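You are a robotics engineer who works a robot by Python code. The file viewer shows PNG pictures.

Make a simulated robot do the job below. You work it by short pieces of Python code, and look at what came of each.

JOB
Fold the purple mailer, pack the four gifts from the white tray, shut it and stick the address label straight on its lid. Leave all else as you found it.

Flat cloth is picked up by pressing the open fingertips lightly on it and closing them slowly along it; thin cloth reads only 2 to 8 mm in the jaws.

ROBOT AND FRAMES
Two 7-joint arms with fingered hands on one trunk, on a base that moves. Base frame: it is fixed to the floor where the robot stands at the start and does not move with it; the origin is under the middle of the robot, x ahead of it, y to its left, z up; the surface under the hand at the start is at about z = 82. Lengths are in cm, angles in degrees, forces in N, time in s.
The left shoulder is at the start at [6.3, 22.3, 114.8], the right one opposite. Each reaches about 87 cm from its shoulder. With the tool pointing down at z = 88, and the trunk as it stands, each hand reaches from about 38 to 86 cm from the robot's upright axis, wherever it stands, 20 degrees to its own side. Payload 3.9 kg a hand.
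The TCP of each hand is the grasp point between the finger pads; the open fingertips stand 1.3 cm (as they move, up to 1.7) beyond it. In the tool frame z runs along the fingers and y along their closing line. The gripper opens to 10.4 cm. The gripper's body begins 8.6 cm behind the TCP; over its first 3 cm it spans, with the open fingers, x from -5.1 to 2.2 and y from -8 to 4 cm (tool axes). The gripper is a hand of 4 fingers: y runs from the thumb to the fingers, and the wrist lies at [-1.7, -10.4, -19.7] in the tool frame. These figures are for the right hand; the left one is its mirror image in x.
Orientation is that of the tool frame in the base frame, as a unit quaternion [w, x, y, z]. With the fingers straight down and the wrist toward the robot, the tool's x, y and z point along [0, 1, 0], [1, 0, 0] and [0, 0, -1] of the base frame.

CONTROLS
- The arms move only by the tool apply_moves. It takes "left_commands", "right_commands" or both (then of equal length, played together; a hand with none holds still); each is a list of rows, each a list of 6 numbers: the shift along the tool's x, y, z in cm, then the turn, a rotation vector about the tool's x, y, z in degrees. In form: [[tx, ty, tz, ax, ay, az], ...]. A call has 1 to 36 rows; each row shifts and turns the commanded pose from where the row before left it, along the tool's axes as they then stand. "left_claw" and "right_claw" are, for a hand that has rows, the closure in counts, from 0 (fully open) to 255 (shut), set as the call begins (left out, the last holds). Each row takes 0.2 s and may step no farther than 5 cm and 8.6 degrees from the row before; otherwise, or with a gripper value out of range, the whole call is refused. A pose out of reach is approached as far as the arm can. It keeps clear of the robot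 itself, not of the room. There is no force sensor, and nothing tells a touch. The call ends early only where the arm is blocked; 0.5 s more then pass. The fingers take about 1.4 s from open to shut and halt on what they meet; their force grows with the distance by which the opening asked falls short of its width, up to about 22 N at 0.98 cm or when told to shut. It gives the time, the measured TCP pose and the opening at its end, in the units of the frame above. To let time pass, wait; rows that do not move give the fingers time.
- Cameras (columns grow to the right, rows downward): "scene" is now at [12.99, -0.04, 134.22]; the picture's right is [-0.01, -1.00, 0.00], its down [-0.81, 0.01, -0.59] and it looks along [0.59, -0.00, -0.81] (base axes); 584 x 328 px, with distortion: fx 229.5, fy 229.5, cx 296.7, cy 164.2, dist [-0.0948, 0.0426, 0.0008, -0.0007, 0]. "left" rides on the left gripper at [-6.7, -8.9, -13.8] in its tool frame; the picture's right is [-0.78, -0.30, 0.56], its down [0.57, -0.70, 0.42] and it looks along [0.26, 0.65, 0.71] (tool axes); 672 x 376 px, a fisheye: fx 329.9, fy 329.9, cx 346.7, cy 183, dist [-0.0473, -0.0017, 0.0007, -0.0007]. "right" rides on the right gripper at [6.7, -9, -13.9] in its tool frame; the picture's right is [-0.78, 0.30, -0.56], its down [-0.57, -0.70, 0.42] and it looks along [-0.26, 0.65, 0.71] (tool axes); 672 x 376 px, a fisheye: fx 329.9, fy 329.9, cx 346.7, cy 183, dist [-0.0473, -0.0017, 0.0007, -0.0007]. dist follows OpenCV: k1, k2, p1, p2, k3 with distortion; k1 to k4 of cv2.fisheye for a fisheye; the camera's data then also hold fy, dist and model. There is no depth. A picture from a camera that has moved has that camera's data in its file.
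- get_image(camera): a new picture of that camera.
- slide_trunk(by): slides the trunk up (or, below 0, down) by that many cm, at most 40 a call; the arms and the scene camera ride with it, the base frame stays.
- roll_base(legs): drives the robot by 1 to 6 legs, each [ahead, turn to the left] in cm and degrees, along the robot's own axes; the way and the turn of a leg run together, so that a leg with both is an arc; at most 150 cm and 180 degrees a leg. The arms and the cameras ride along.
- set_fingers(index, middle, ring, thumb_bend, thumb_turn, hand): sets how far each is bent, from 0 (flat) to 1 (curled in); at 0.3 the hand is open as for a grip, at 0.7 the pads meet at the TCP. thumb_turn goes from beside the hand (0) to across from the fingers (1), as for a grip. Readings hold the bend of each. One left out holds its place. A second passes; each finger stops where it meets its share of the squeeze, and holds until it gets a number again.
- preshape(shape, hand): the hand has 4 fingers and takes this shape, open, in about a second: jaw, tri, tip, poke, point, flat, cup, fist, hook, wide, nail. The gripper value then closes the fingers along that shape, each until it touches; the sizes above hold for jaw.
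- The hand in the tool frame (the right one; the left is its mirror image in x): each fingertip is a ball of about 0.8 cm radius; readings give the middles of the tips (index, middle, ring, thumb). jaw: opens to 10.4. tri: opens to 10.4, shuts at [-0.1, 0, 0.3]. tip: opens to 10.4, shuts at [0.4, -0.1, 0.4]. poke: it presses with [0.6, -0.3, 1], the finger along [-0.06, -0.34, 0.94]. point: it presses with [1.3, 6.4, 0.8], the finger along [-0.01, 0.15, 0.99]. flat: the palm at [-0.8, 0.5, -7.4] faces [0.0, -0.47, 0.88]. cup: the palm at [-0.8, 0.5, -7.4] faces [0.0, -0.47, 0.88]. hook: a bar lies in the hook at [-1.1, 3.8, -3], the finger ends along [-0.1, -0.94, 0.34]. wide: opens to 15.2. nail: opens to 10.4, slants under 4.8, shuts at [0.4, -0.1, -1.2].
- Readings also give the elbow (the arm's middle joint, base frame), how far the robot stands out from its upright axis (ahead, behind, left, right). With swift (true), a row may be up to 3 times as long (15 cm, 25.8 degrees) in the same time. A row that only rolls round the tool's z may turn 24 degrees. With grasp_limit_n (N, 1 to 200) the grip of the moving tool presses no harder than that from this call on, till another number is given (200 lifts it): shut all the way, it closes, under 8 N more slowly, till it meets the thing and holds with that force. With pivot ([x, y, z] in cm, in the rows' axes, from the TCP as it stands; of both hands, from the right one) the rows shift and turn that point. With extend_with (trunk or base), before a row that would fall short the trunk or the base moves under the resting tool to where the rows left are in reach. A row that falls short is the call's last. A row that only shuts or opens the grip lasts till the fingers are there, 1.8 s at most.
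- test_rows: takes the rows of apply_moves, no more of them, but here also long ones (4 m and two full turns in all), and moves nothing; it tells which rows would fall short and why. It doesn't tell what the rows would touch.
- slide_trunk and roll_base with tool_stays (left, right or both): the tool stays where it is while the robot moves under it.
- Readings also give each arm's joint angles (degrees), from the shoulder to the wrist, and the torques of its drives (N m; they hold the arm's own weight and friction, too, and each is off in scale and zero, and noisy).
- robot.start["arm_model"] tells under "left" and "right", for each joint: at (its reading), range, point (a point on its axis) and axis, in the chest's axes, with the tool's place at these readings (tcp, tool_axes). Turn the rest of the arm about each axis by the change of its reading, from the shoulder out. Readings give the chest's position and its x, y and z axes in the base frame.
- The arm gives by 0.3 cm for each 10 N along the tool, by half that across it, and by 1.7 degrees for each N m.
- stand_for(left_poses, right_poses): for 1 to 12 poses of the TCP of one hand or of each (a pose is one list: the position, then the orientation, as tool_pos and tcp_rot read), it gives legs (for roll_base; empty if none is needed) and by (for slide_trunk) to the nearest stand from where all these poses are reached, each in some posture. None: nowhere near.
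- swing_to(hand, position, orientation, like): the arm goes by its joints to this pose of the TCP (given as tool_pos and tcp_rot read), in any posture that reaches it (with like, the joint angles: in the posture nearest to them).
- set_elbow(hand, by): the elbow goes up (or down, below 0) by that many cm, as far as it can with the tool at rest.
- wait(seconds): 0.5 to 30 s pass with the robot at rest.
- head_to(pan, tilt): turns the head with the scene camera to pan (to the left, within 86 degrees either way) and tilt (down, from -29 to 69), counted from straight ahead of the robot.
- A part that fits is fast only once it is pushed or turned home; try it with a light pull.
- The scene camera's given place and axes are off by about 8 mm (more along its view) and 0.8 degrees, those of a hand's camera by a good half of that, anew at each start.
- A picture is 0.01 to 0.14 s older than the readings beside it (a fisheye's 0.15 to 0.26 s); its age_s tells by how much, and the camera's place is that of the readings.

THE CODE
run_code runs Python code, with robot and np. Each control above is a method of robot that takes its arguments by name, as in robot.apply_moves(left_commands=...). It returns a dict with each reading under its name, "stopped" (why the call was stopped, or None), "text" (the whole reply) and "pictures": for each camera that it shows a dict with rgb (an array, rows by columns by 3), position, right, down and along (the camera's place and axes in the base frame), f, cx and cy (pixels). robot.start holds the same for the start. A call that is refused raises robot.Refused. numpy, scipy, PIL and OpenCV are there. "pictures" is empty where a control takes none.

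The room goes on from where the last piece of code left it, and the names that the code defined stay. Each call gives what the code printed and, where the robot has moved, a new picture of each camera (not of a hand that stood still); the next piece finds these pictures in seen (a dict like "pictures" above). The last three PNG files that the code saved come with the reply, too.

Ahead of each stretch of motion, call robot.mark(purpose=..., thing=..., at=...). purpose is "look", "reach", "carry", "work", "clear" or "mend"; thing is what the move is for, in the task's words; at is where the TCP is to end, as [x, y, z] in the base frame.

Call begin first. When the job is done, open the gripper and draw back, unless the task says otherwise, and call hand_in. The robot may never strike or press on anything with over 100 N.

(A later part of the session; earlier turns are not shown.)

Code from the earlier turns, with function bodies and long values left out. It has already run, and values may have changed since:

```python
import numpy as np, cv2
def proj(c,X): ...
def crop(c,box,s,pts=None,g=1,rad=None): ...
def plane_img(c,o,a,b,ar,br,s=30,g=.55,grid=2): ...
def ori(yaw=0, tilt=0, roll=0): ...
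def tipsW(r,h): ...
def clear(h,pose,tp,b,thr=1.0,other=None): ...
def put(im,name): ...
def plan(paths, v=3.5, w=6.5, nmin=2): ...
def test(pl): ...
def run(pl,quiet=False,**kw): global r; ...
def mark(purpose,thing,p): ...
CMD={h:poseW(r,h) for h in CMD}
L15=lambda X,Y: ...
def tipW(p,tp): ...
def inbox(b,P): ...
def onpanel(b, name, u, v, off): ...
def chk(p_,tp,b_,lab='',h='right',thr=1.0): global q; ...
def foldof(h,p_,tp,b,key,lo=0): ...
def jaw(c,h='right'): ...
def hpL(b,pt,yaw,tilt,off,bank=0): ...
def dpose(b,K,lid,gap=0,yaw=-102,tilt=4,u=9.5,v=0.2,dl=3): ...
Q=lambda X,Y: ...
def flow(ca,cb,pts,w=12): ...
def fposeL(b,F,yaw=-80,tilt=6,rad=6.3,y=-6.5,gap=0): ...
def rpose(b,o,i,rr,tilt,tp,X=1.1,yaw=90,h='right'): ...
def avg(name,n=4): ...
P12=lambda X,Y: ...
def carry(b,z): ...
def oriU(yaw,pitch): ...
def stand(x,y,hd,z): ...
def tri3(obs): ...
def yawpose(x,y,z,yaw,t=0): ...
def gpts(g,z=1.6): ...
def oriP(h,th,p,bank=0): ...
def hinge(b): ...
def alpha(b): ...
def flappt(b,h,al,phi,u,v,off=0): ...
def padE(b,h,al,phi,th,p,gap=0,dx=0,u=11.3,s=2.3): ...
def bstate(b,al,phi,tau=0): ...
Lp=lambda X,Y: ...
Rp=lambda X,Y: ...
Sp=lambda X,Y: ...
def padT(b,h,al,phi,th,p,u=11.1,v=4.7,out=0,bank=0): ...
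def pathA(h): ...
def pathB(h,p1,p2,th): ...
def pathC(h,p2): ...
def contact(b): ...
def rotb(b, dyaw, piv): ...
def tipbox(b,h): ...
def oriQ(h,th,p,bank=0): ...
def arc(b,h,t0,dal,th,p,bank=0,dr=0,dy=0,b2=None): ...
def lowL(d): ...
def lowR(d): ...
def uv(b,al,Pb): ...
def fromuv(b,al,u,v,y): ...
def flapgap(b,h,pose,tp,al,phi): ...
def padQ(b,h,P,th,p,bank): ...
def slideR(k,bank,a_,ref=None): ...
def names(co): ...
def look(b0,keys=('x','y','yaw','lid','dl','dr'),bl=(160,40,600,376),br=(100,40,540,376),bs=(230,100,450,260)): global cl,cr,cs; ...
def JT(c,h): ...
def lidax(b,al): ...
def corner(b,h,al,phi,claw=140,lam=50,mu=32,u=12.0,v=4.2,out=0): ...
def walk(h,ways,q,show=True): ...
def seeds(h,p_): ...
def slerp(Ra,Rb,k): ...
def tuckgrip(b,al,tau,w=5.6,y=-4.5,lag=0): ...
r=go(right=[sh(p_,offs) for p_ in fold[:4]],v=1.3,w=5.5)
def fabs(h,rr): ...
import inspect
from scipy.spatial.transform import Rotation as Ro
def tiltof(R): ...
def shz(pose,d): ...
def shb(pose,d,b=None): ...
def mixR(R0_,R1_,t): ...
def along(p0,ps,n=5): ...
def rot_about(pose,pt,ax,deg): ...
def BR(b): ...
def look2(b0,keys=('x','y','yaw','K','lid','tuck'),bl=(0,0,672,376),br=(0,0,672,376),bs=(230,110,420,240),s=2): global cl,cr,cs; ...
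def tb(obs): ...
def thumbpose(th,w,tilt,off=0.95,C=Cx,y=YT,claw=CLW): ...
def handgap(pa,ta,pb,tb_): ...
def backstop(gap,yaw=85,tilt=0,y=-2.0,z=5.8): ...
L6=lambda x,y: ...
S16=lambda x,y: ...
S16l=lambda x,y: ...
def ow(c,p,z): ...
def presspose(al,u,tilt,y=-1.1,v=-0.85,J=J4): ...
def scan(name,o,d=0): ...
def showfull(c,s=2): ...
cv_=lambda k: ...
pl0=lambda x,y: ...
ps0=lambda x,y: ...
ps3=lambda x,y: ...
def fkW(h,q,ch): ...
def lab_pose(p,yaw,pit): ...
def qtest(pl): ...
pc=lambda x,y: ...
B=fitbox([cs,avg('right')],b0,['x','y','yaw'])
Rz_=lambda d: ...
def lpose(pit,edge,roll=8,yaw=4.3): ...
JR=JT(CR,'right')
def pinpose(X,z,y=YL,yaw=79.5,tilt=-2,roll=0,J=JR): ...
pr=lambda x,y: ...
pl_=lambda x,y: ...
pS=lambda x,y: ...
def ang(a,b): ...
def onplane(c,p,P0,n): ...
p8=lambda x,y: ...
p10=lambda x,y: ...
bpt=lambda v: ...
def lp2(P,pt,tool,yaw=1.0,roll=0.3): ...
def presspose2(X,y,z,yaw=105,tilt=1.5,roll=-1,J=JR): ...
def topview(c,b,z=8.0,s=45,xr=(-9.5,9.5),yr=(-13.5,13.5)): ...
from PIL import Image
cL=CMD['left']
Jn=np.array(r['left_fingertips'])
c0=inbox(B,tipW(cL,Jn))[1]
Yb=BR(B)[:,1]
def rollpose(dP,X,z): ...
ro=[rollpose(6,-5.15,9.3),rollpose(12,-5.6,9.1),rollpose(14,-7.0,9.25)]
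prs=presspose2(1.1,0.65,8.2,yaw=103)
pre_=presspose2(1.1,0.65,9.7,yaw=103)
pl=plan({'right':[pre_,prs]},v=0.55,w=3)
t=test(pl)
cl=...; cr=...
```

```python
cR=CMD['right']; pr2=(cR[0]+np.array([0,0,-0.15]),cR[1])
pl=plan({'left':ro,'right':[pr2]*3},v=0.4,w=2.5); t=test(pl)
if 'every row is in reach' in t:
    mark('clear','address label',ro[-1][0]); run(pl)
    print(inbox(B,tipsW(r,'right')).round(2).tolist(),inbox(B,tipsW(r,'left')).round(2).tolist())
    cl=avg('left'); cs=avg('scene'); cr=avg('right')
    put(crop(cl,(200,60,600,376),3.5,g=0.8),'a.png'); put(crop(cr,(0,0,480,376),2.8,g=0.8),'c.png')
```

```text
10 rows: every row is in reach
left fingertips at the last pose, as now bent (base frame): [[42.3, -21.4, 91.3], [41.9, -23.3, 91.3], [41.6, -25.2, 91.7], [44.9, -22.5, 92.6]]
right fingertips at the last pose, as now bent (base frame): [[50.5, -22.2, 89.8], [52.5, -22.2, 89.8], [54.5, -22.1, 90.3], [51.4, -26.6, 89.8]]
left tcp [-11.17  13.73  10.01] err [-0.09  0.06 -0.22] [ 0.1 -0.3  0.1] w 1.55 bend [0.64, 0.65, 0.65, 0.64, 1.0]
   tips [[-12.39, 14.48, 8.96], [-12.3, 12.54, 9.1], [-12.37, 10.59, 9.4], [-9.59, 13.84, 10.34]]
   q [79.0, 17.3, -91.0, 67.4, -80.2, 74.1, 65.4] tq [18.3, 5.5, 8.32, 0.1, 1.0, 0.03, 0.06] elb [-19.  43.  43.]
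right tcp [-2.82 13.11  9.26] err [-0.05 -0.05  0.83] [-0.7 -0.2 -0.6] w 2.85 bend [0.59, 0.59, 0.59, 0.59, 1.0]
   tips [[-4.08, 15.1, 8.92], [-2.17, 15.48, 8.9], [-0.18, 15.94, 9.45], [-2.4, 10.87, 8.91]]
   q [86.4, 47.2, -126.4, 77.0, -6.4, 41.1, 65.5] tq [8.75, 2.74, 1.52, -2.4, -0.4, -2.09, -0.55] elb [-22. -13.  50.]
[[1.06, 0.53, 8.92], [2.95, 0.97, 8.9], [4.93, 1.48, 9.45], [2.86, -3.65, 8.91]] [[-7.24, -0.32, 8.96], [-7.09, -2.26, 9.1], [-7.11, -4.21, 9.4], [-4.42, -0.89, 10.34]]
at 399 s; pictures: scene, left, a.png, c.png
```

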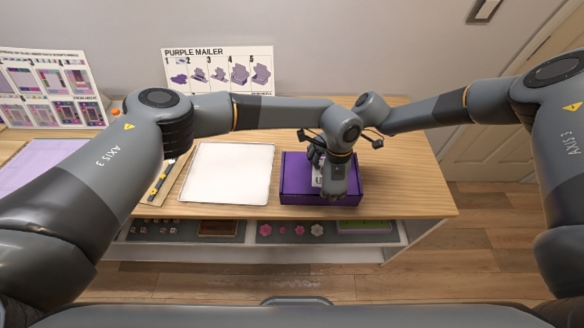

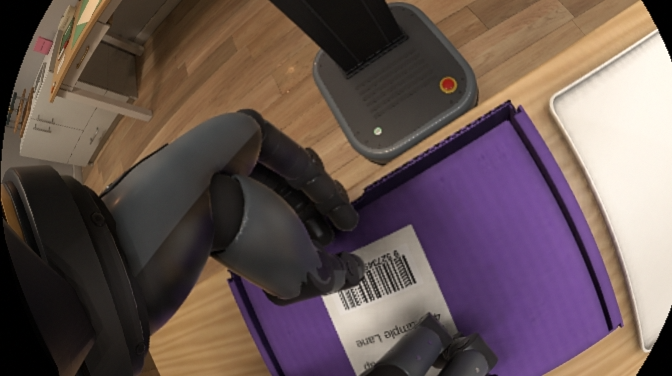

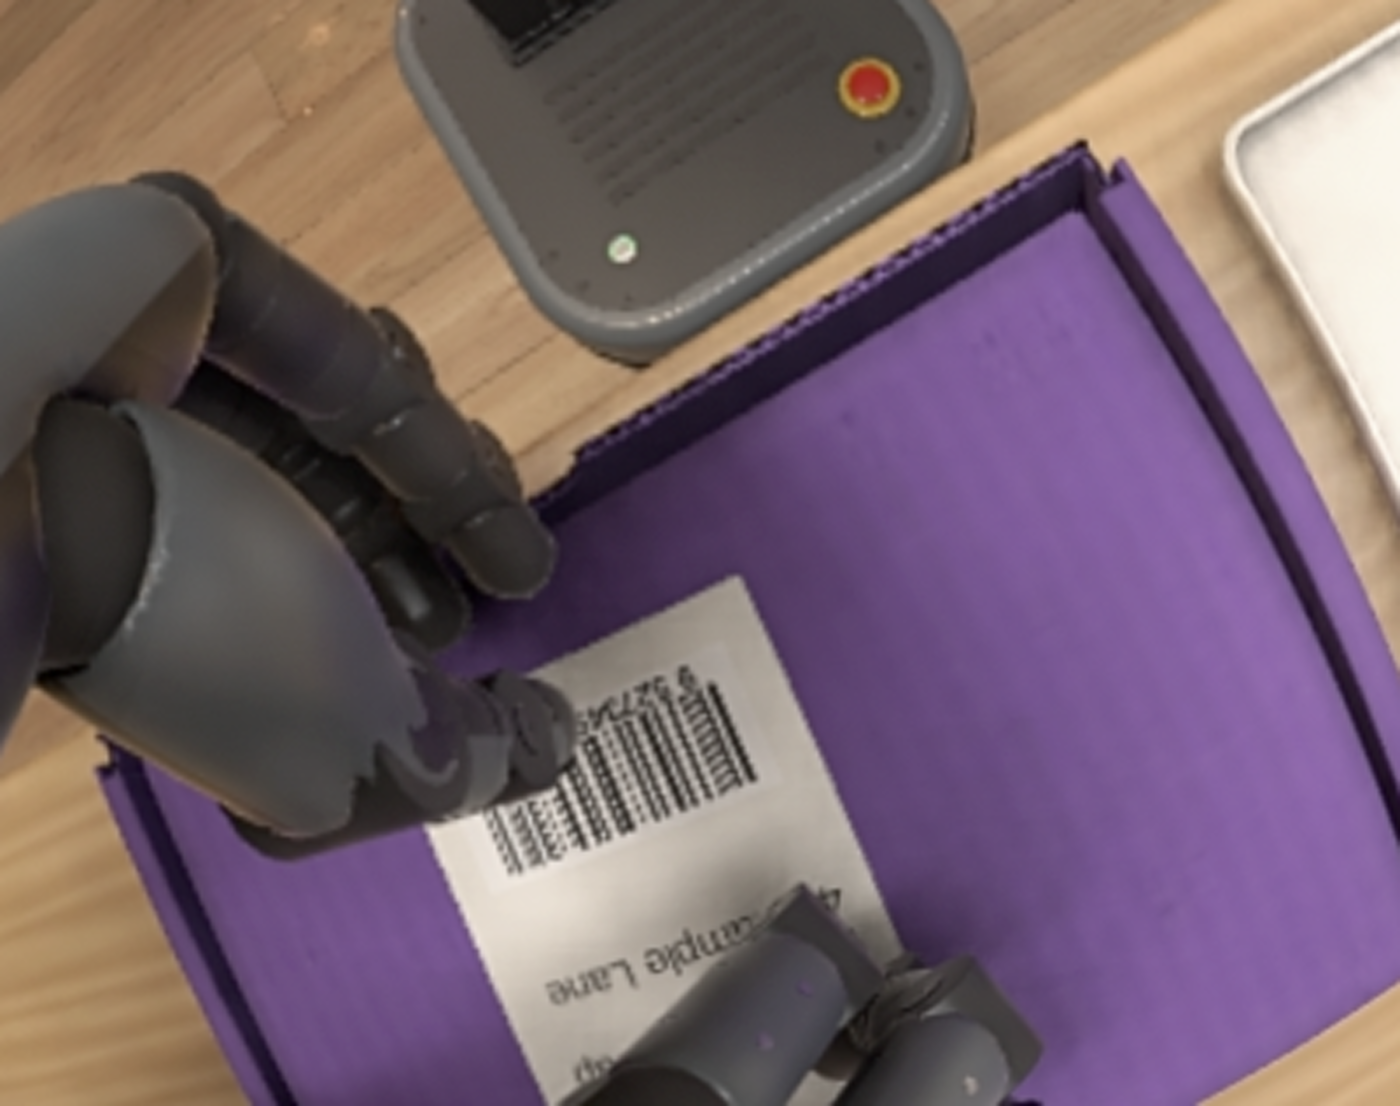

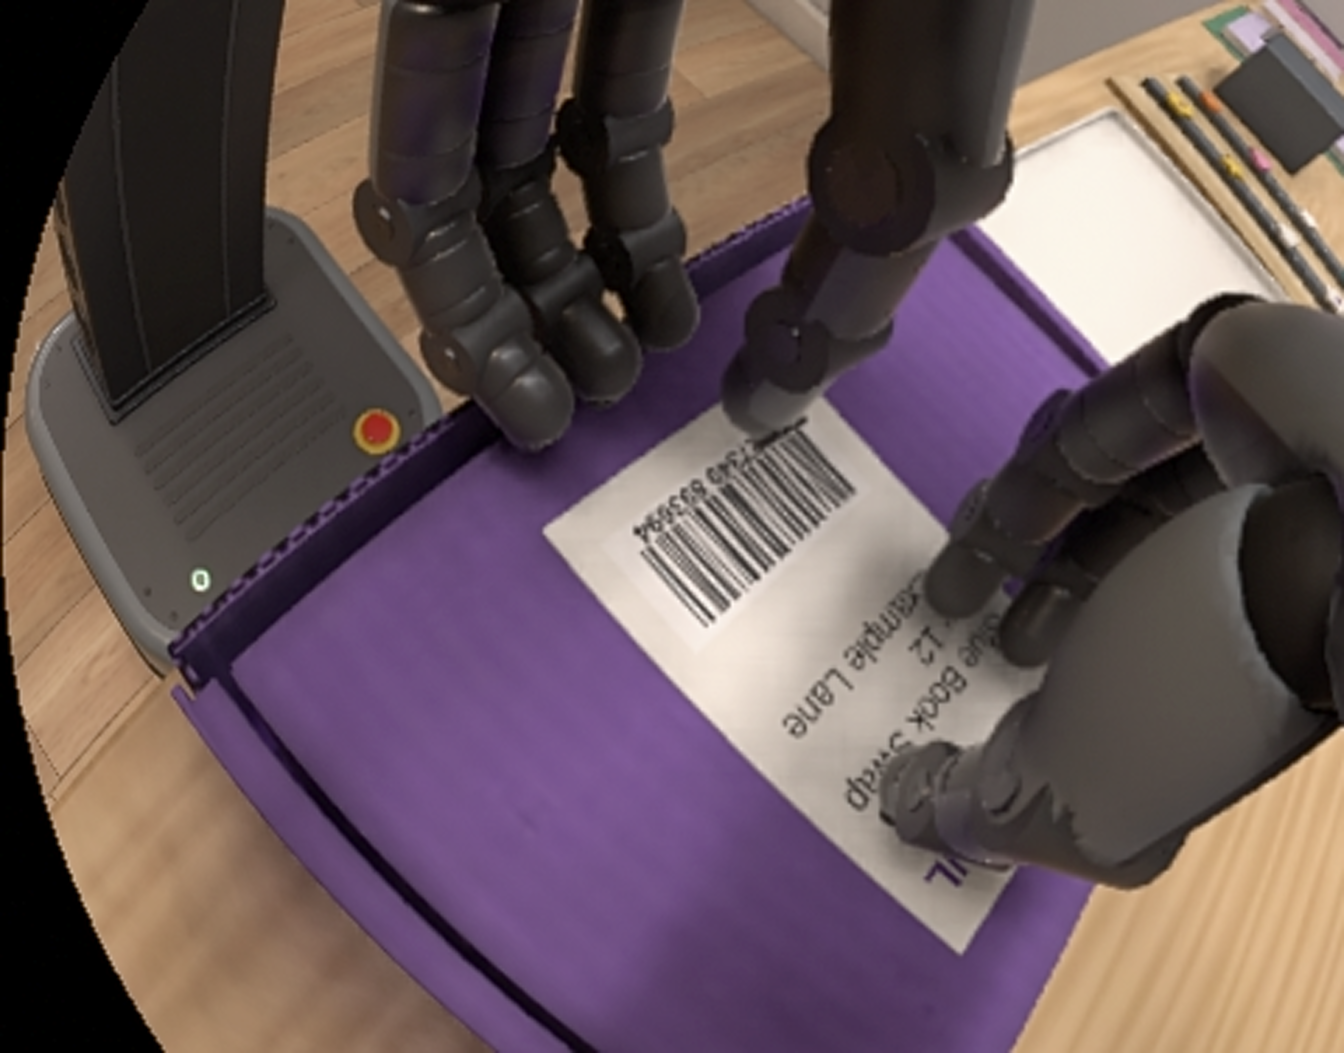

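```python
cL=CMD['left']; cR=CMD['right']
aw=[(cL[0]+np.array(d,float),cL[1]) for d in ([-1.2,1.2,4],[-3,10,9],[-4.5,20,12],[-5,23,12.5])]
p_up=presspose2(0.6,0.7,10.3,yaw=100); p_mid=presspose2(-2.3,0.9,10.7,yaw=88); p_pre=presspose2(-3.5,1.0,9.5,yaw=82); p_dn=presspose2(-3.5,1.0,7.9,yaw=82)
print(inbox(B,tipW(p_dn,JR)).round(2).tolist())
print([handgap(a,Jn,b,JR) for a,b in zip(aw,[p_up,p_mid,p_pre,p_pre])])
pl=plan({'left':aw[:3],'right':[p_up,p_mid,p_pre]},v=2.6,w=5); t=test(pl)
if 'every row is in reach' in t:
    mark('work','address label',p_dn[0]); run(pl,left_claw=140,quiet=True)
    pl=plan({'left':[aw[3]],'right':[p_dn]},v=0.8,w=3,nmin=4); t=test(pl)
    run(pl)
    print(inbox(B,tipsW(r,'right')).round(2).tolist())
    cl=avg('left'); cs=avg('scene'); cr=avg('right')
    put(crop(cs,(260,120,400,230),9,g=0.8),'b.png'); put(crop(cr,(0,0,480,376),2.8,g=0.8),'c.png')
```

```text
[[-3.5, 1.0, 7.9], [-1.58, 0.76, 7.91], [0.43, 0.46, 8.34], [-3.32, -3.69, 7.92]]
[(3.1, 'thumb', 'index'), (7.0, 'ringtip', 'index'), (15.3, 'ringtip', 'index'), (18.1, 'ringtip', 'index')]
11 rows: every row is in reach
left fingertips at the last pose, as now bent (base frame): [[41.4, -0.9, 103.2], [41.1, -2.8, 103.3], [40.7, -4.7, 103.6], [44.1, -2.0, 104.6]]
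right fingertips at the last pose, as now bent (base frame): [[46.0, -20.9, 91.3], [47.9, -21.6, 91.3], [49.8, -22.2, 91.7], [45.4, -25.5, 91.3]]
5 rows: every row is in reach
left fingertips at the last pose, as now bent (base frame): [[40.0, 2.6, 103.1], [39.7, 0.5, 103.2], [39.3, -1.6, 103.4], [45.6, 0.9, 105.7]]
right fingertips at the last pose, as now bent (base frame): [[46.0, -20.9, 89.7], [47.9, -21.6, 89.7], [49.8, -22.2, 90.1], [45.3, -25.5, 89.7]]
left tcp [-16.04  36.87  22.66] err [ 0.04  0.21 -0.07] [-0.2 -0.3  0. ] w 4.63 bend [0.52, 0.52, 0.52, 0.53, 1.0]
   tips [[-18.73, 37.69, 21.04], [-18.69, 35.61, 21.15], [-18.73, 33.55, 21.37], [-13.04, 37.0, 23.66]]
   q [80.6, 70.6, -86.1, 114.7, -76.3, 80.0, 60.3] tq [14.86, 5.84, 8.23, -0.89, 1.06, 0.14, 0.02] elb [-28.  66.  53.]
right tcp [-8.09 13.18  9.05] err [ 0.09 -0.14  0.77] [-0.8  0.1 -0.5] w 3.0 bend [0.59, 0.59, 0.59, 0.58, 1.0]
   tips [[-8.56, 15.49, 8.71], [-6.65, 15.17, 8.68], [-4.62, 14.89, 9.23], [-8.5, 10.94, 8.7]]
   q [87.3, 59.1, -127.6, 101.0, -6.9, 14.8, 77.1] tq [8.63, 2.54, 1.72, -1.16, -0.2, -1.21, -0.25] elb [-25. -17.  52.]
[[-3.43, 0.8, 8.71], [-1.51, 0.53, 8.68], [0.52, 0.31, 9.23], [-3.24, -3.75, 8.7]]
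at 405 s; pictures: scene, right, left, b.png, c.png
```

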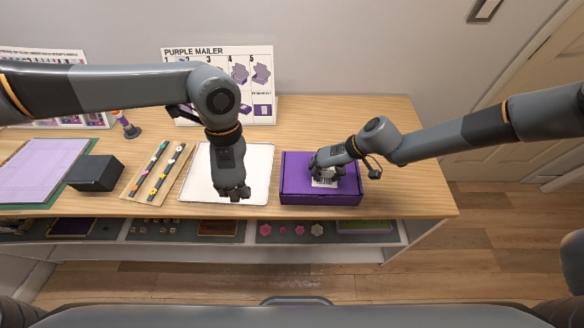

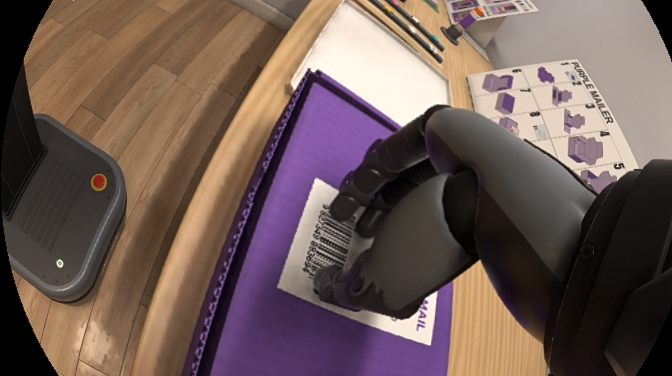

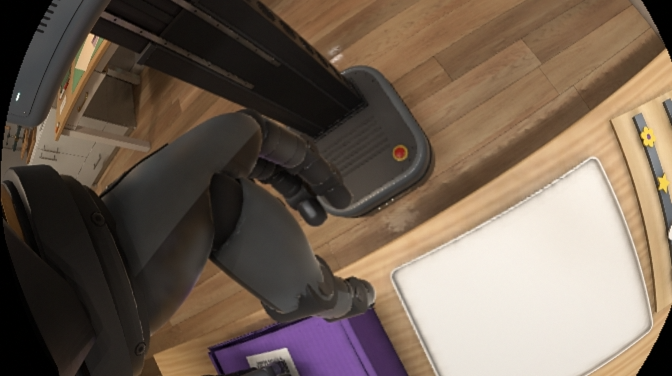

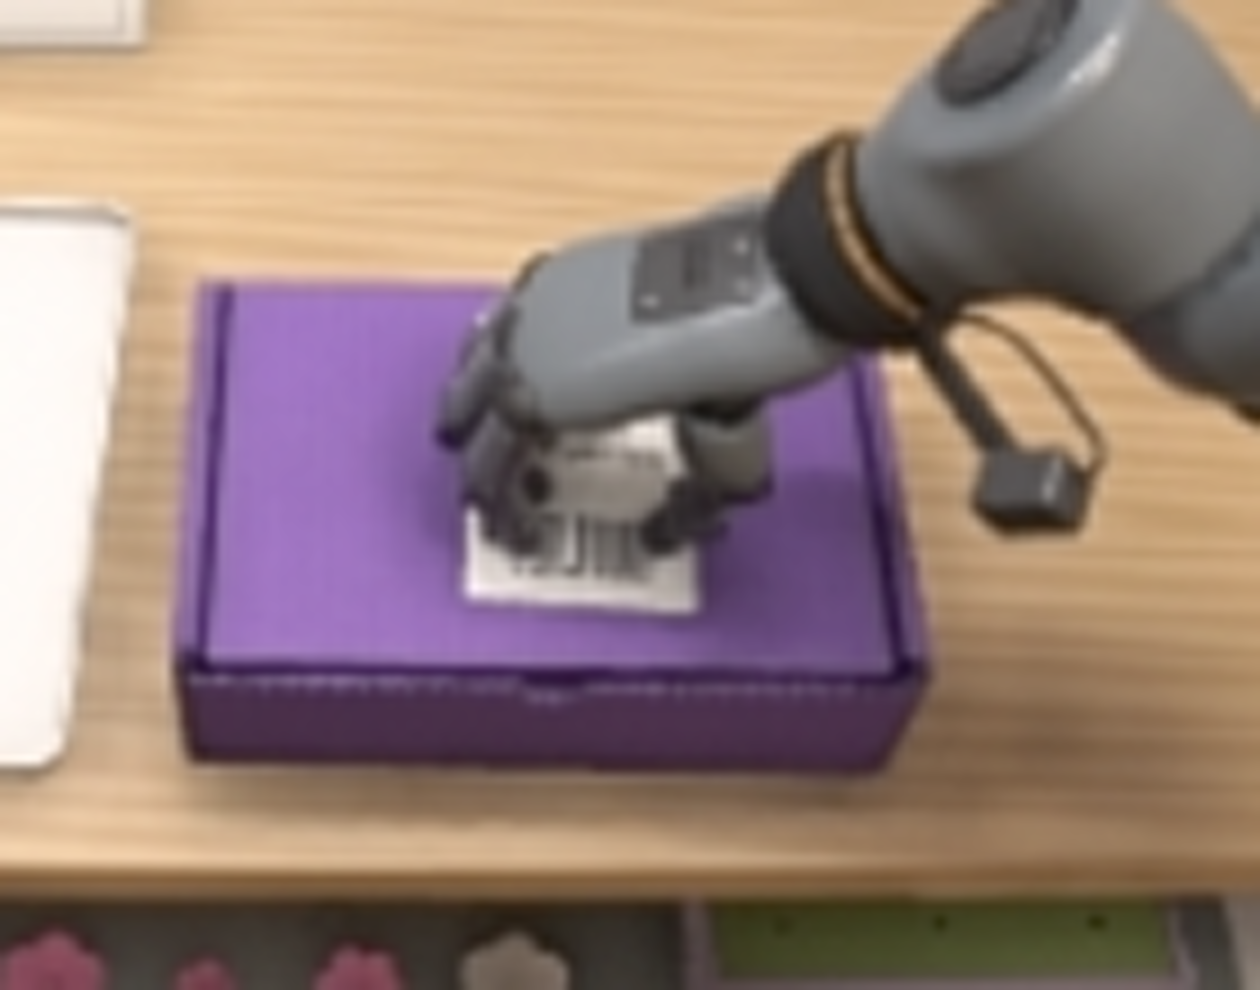

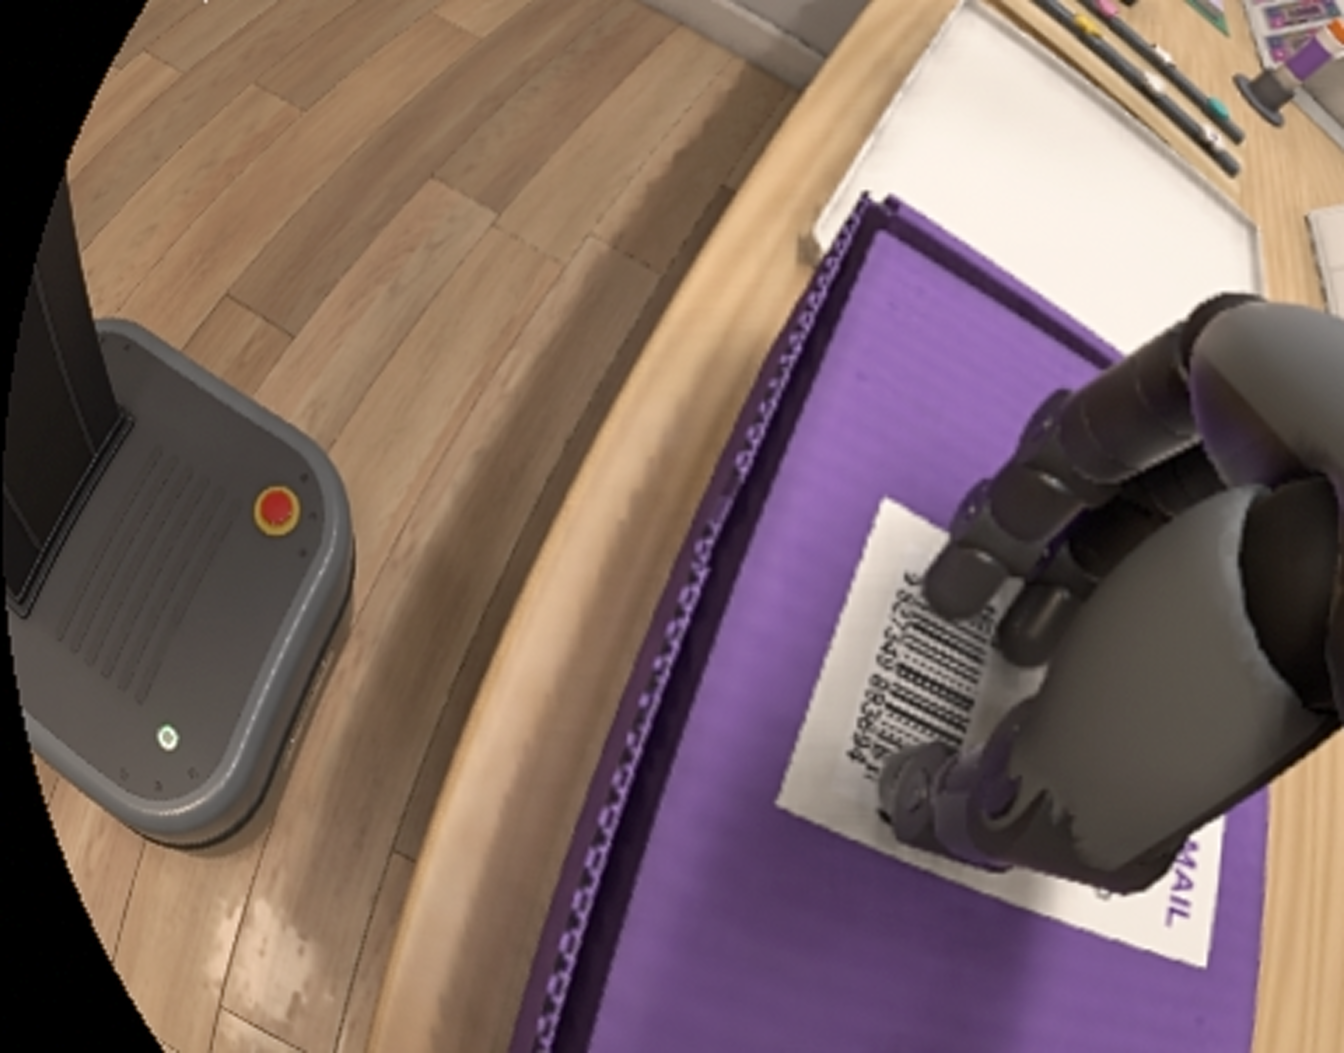

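```python
cR=CMD['right']
up1=(cR[0]+np.array([0,0,3.0]),cR[1])
aw=[(cR[0]+np.array([-0.5,-4,9.0]),cR[1]),(cR[0]+np.array([-3,-15,14.0]),mixR(cR[1],ori(65,5),1.0))]
pl=plan({'right':[up1]},v=1.3,w=4,nmin=2)
print(qtest(plan({'right':[up1]+aw},v=2.8,w=5)))
mark('clear','address label',aw[-1][0]); run(pl,quiet=True)
pl=plan({'right':aw},v=3.0,w=5); t=test(pl)
if 'every row is in reach' in t:
    run(pl,right_claw=60)
    cl=avg('left'); cs=avg('scene'); cr=avg('right')
    put(crop(cs,(260,120,400,230),9,g=0.8),'a.png'); Image.fromarray(topview(cr,B)).save('b.png'); Image.fromarray(topview(cs,B)).save('c.png')
```

```text
every row is in reach
8 rows: every row is in reach
right fingertips at the last pose, as now bent (base frame): [[41.1, -35.2, 103.9], [42.7, -36.3, 103.9], [44.4, -37.5, 104.3], [39.2, -39.4, 103.6]]
right tcp [-11.31  -1.79  22.14] err [-0.13 -0.11 -0.14] [0.3 0.1 0. ] w 7.85 bend [0.39, 0.4, 0.39, 0.41, 0.99]
   tips [[-10.25, 2.95, 22.16], [-8.36, 2.03, 22.14], [-6.21, 1.1, 22.55], [-13.39, -6.11, 21.29]]
   q [94.0, 101.1, -124.6, 115.2, -30.4, 31.7, 96.7] tq [9.94, 2.28, 9.43, -1.03, 0.85, 0.02, 0.17] elb [-43. -27.  57.]
at 408 s; pictures: scene, right, a.png, b.png, c.png
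```

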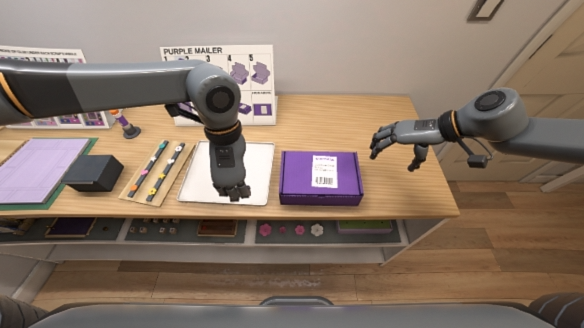

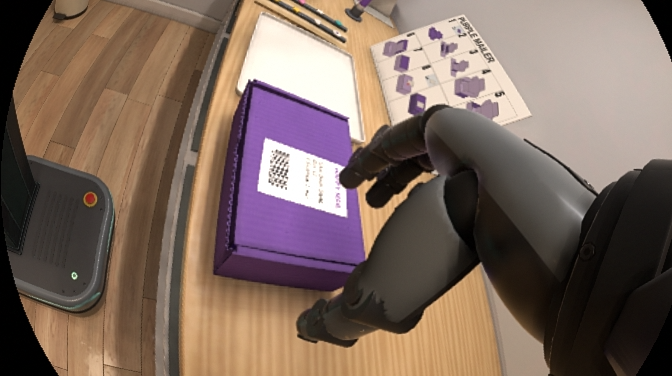

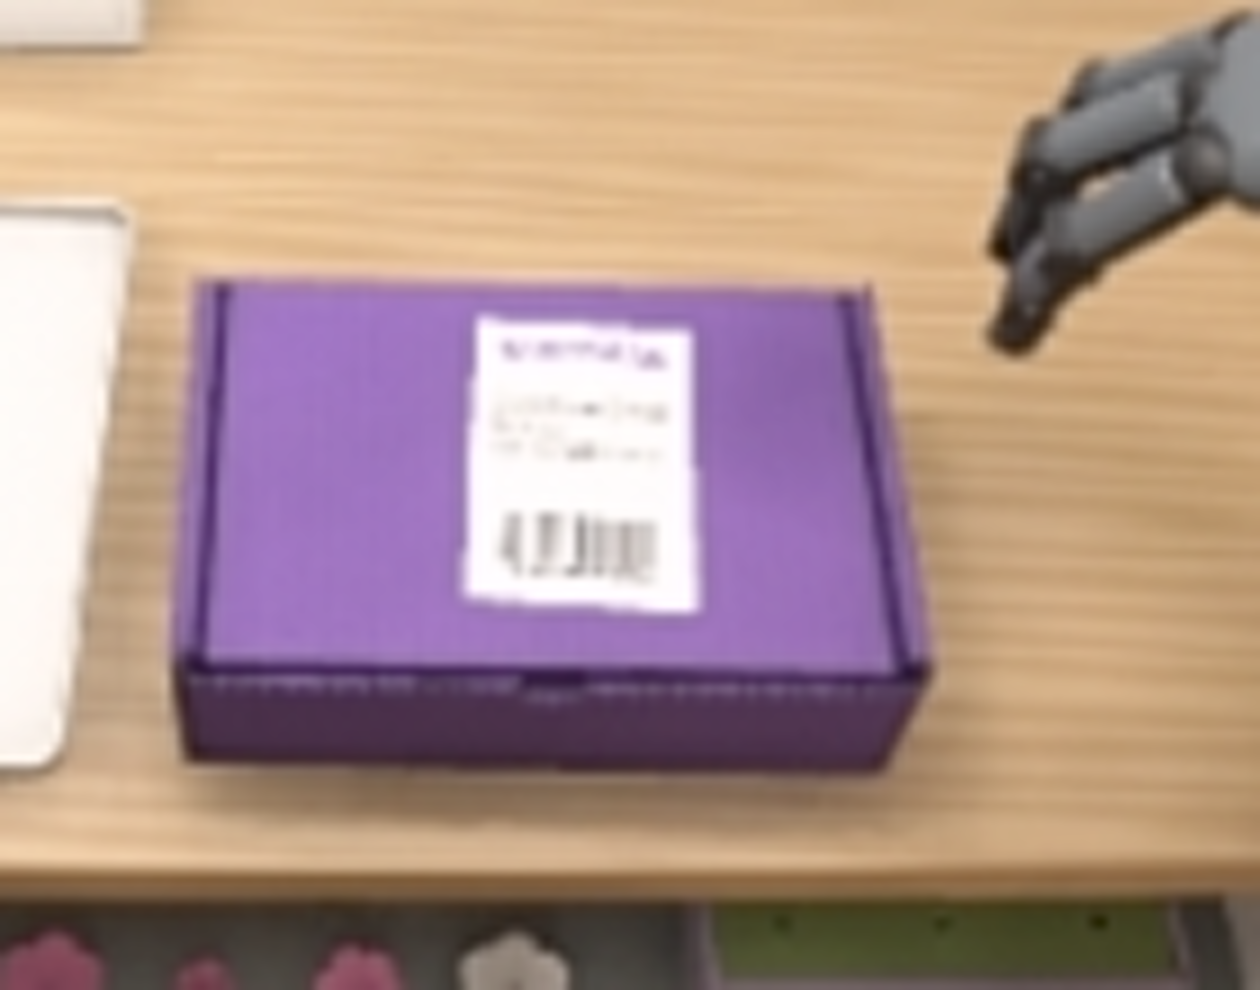

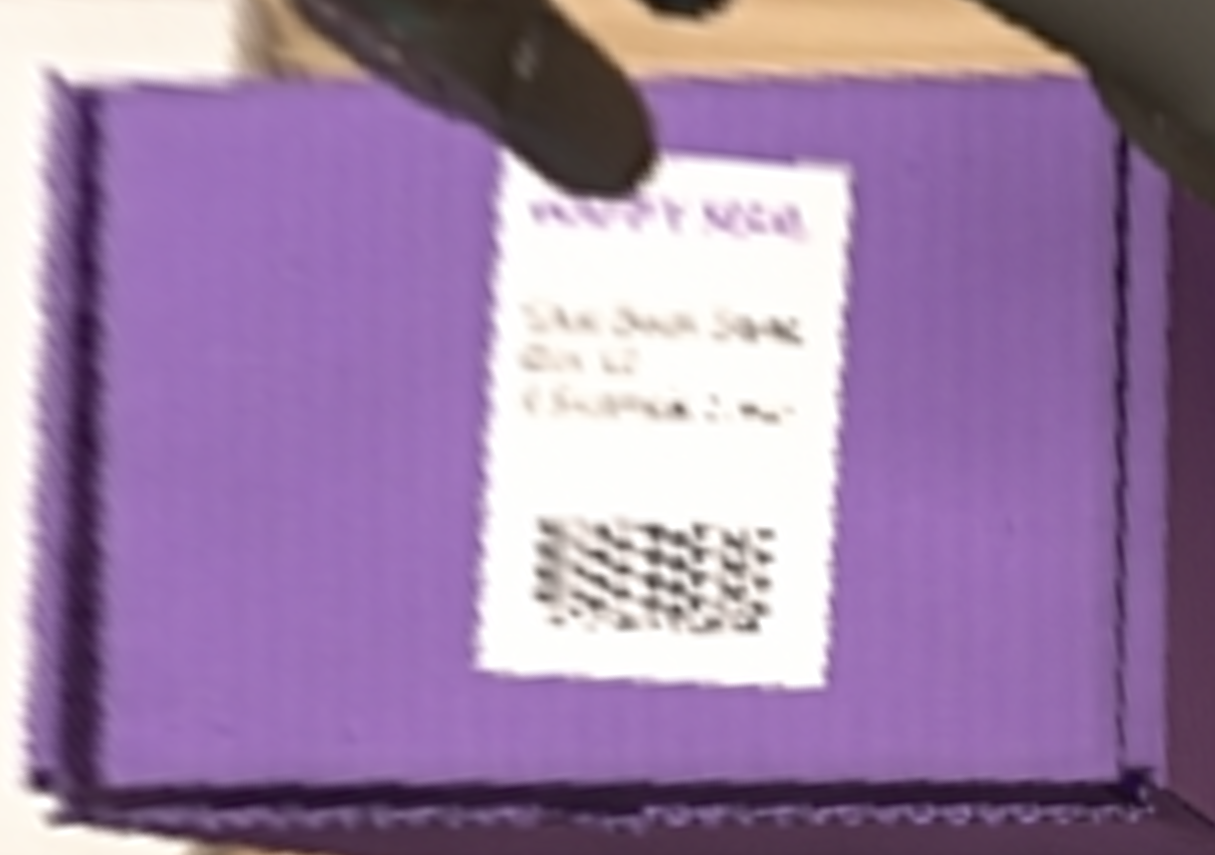

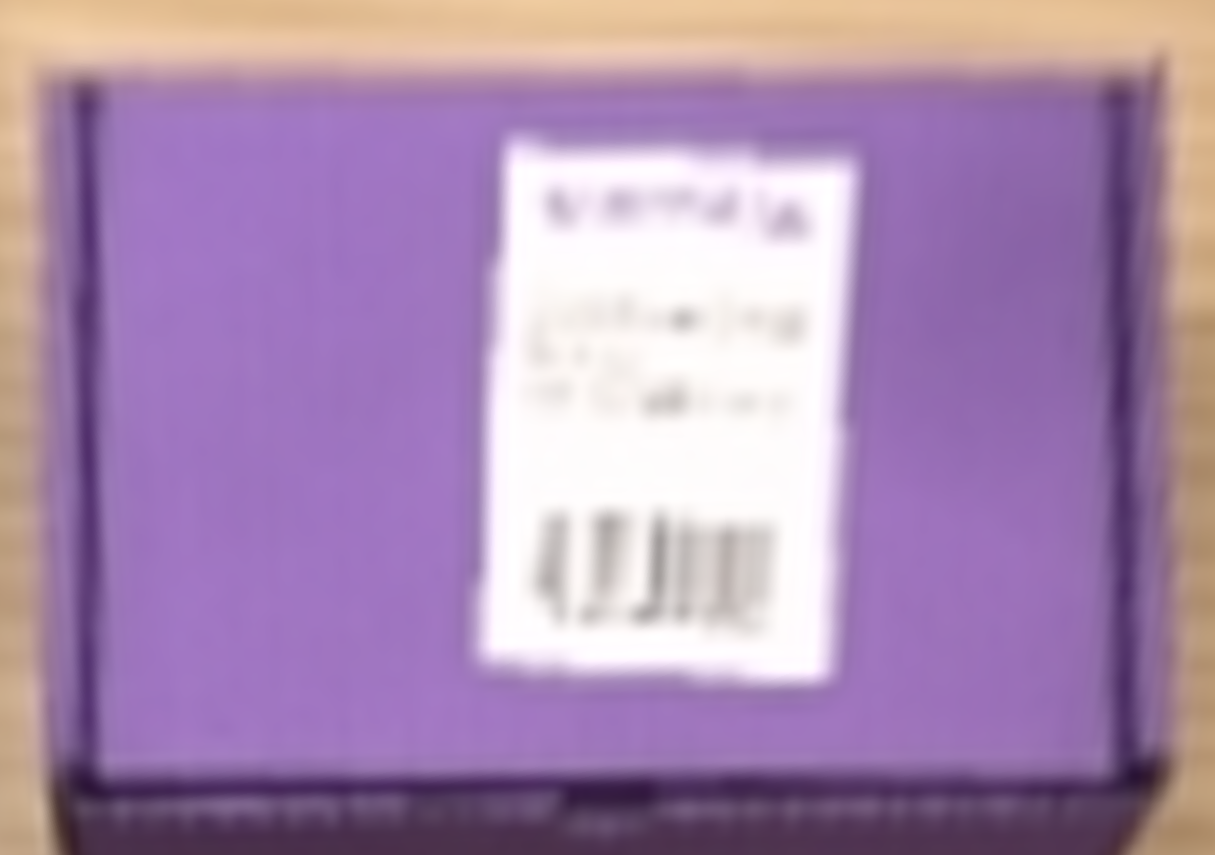

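```python
from PIL import Image
for cam in ["scene","right","left"]:
    r = robot.get_image(camera=cam)
    p = r["pictures"][cam]
    im = Image.fromarray(p["rgb"])
    im = im.resize((im.width*2, im.height*2), Image.LANCZOS)
    im.save(f"final_{cam}.png")
print(r["text"][:800])
```

```text
taken
at 408 s; pictures: final_scene.png, final_right.png, final_left.png
```

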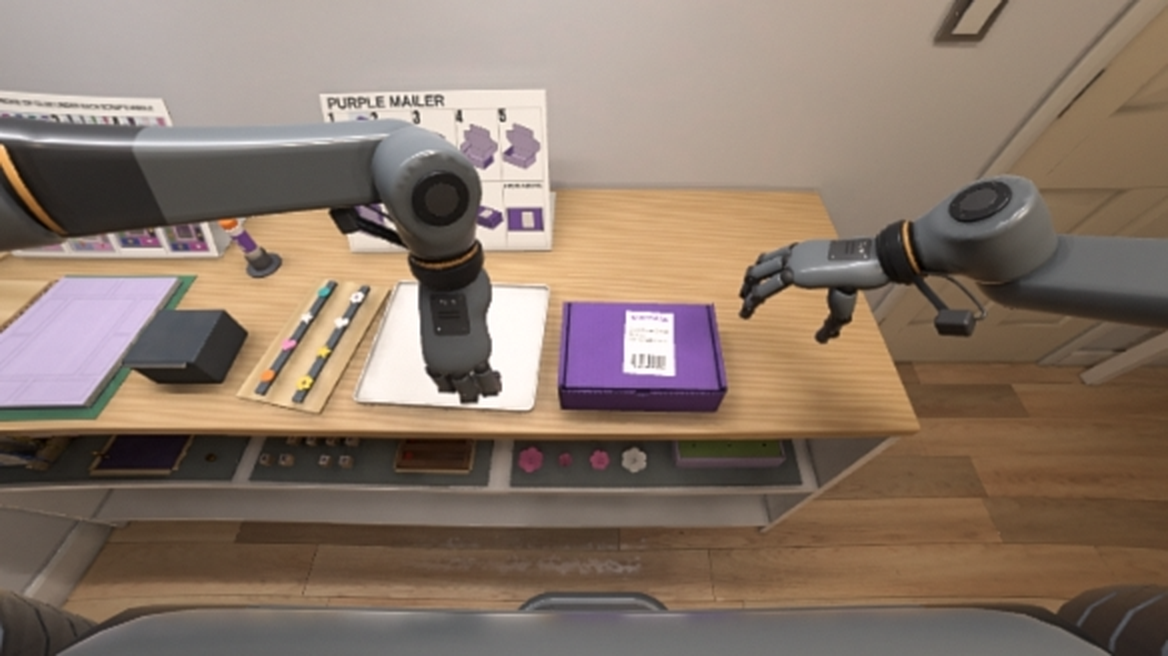

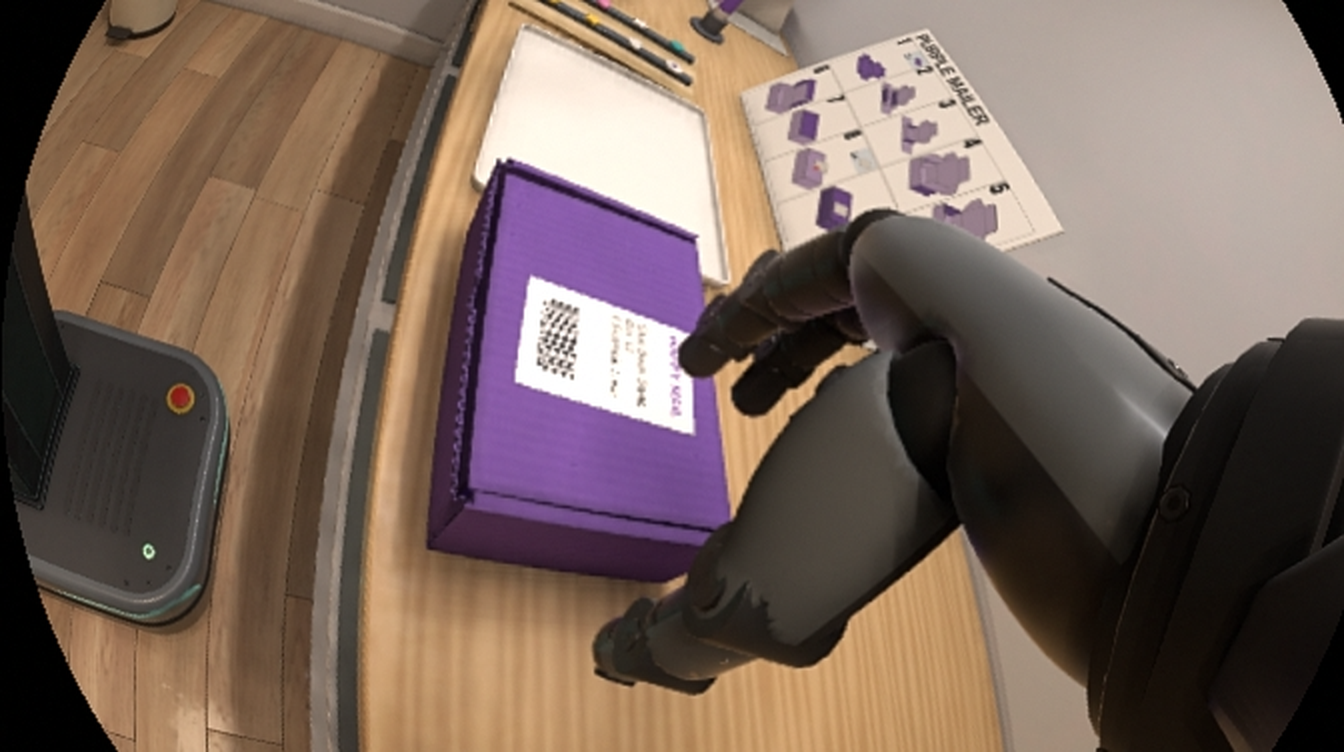

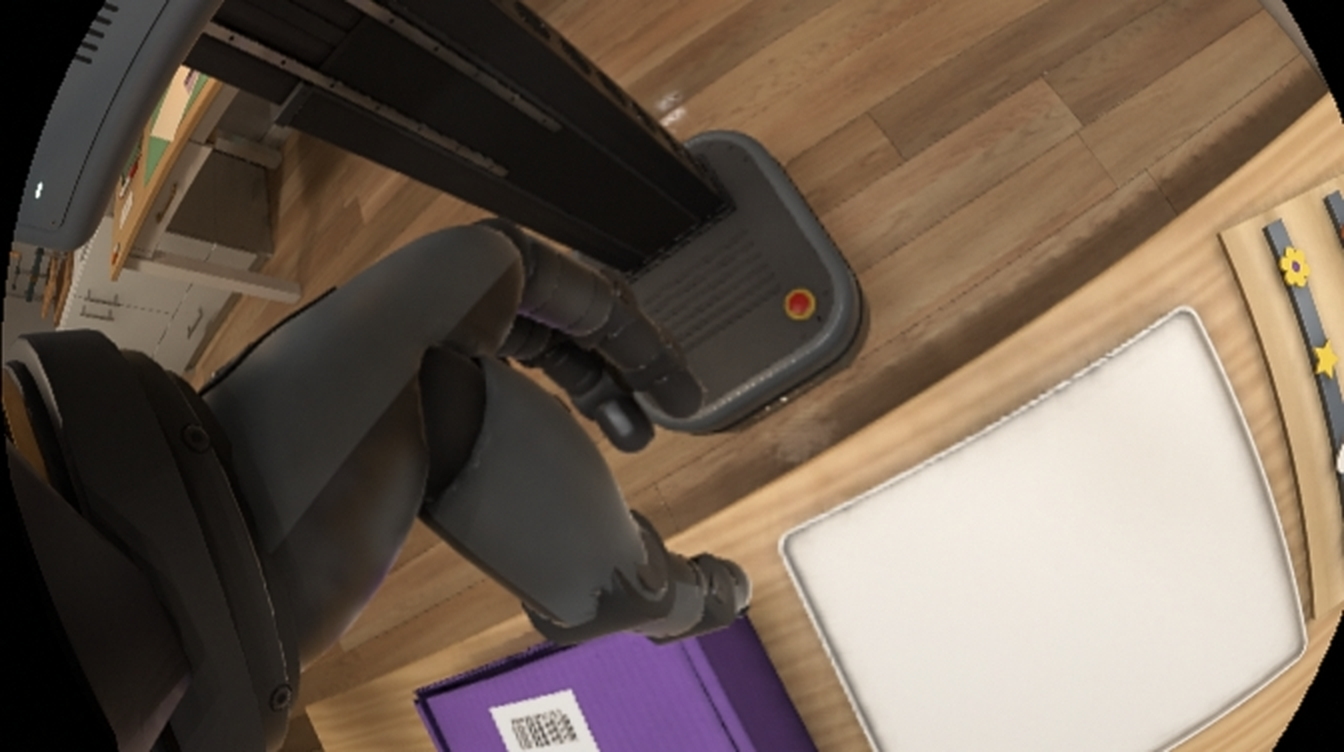

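Request:
hand_in()

```text
Handed in.
```

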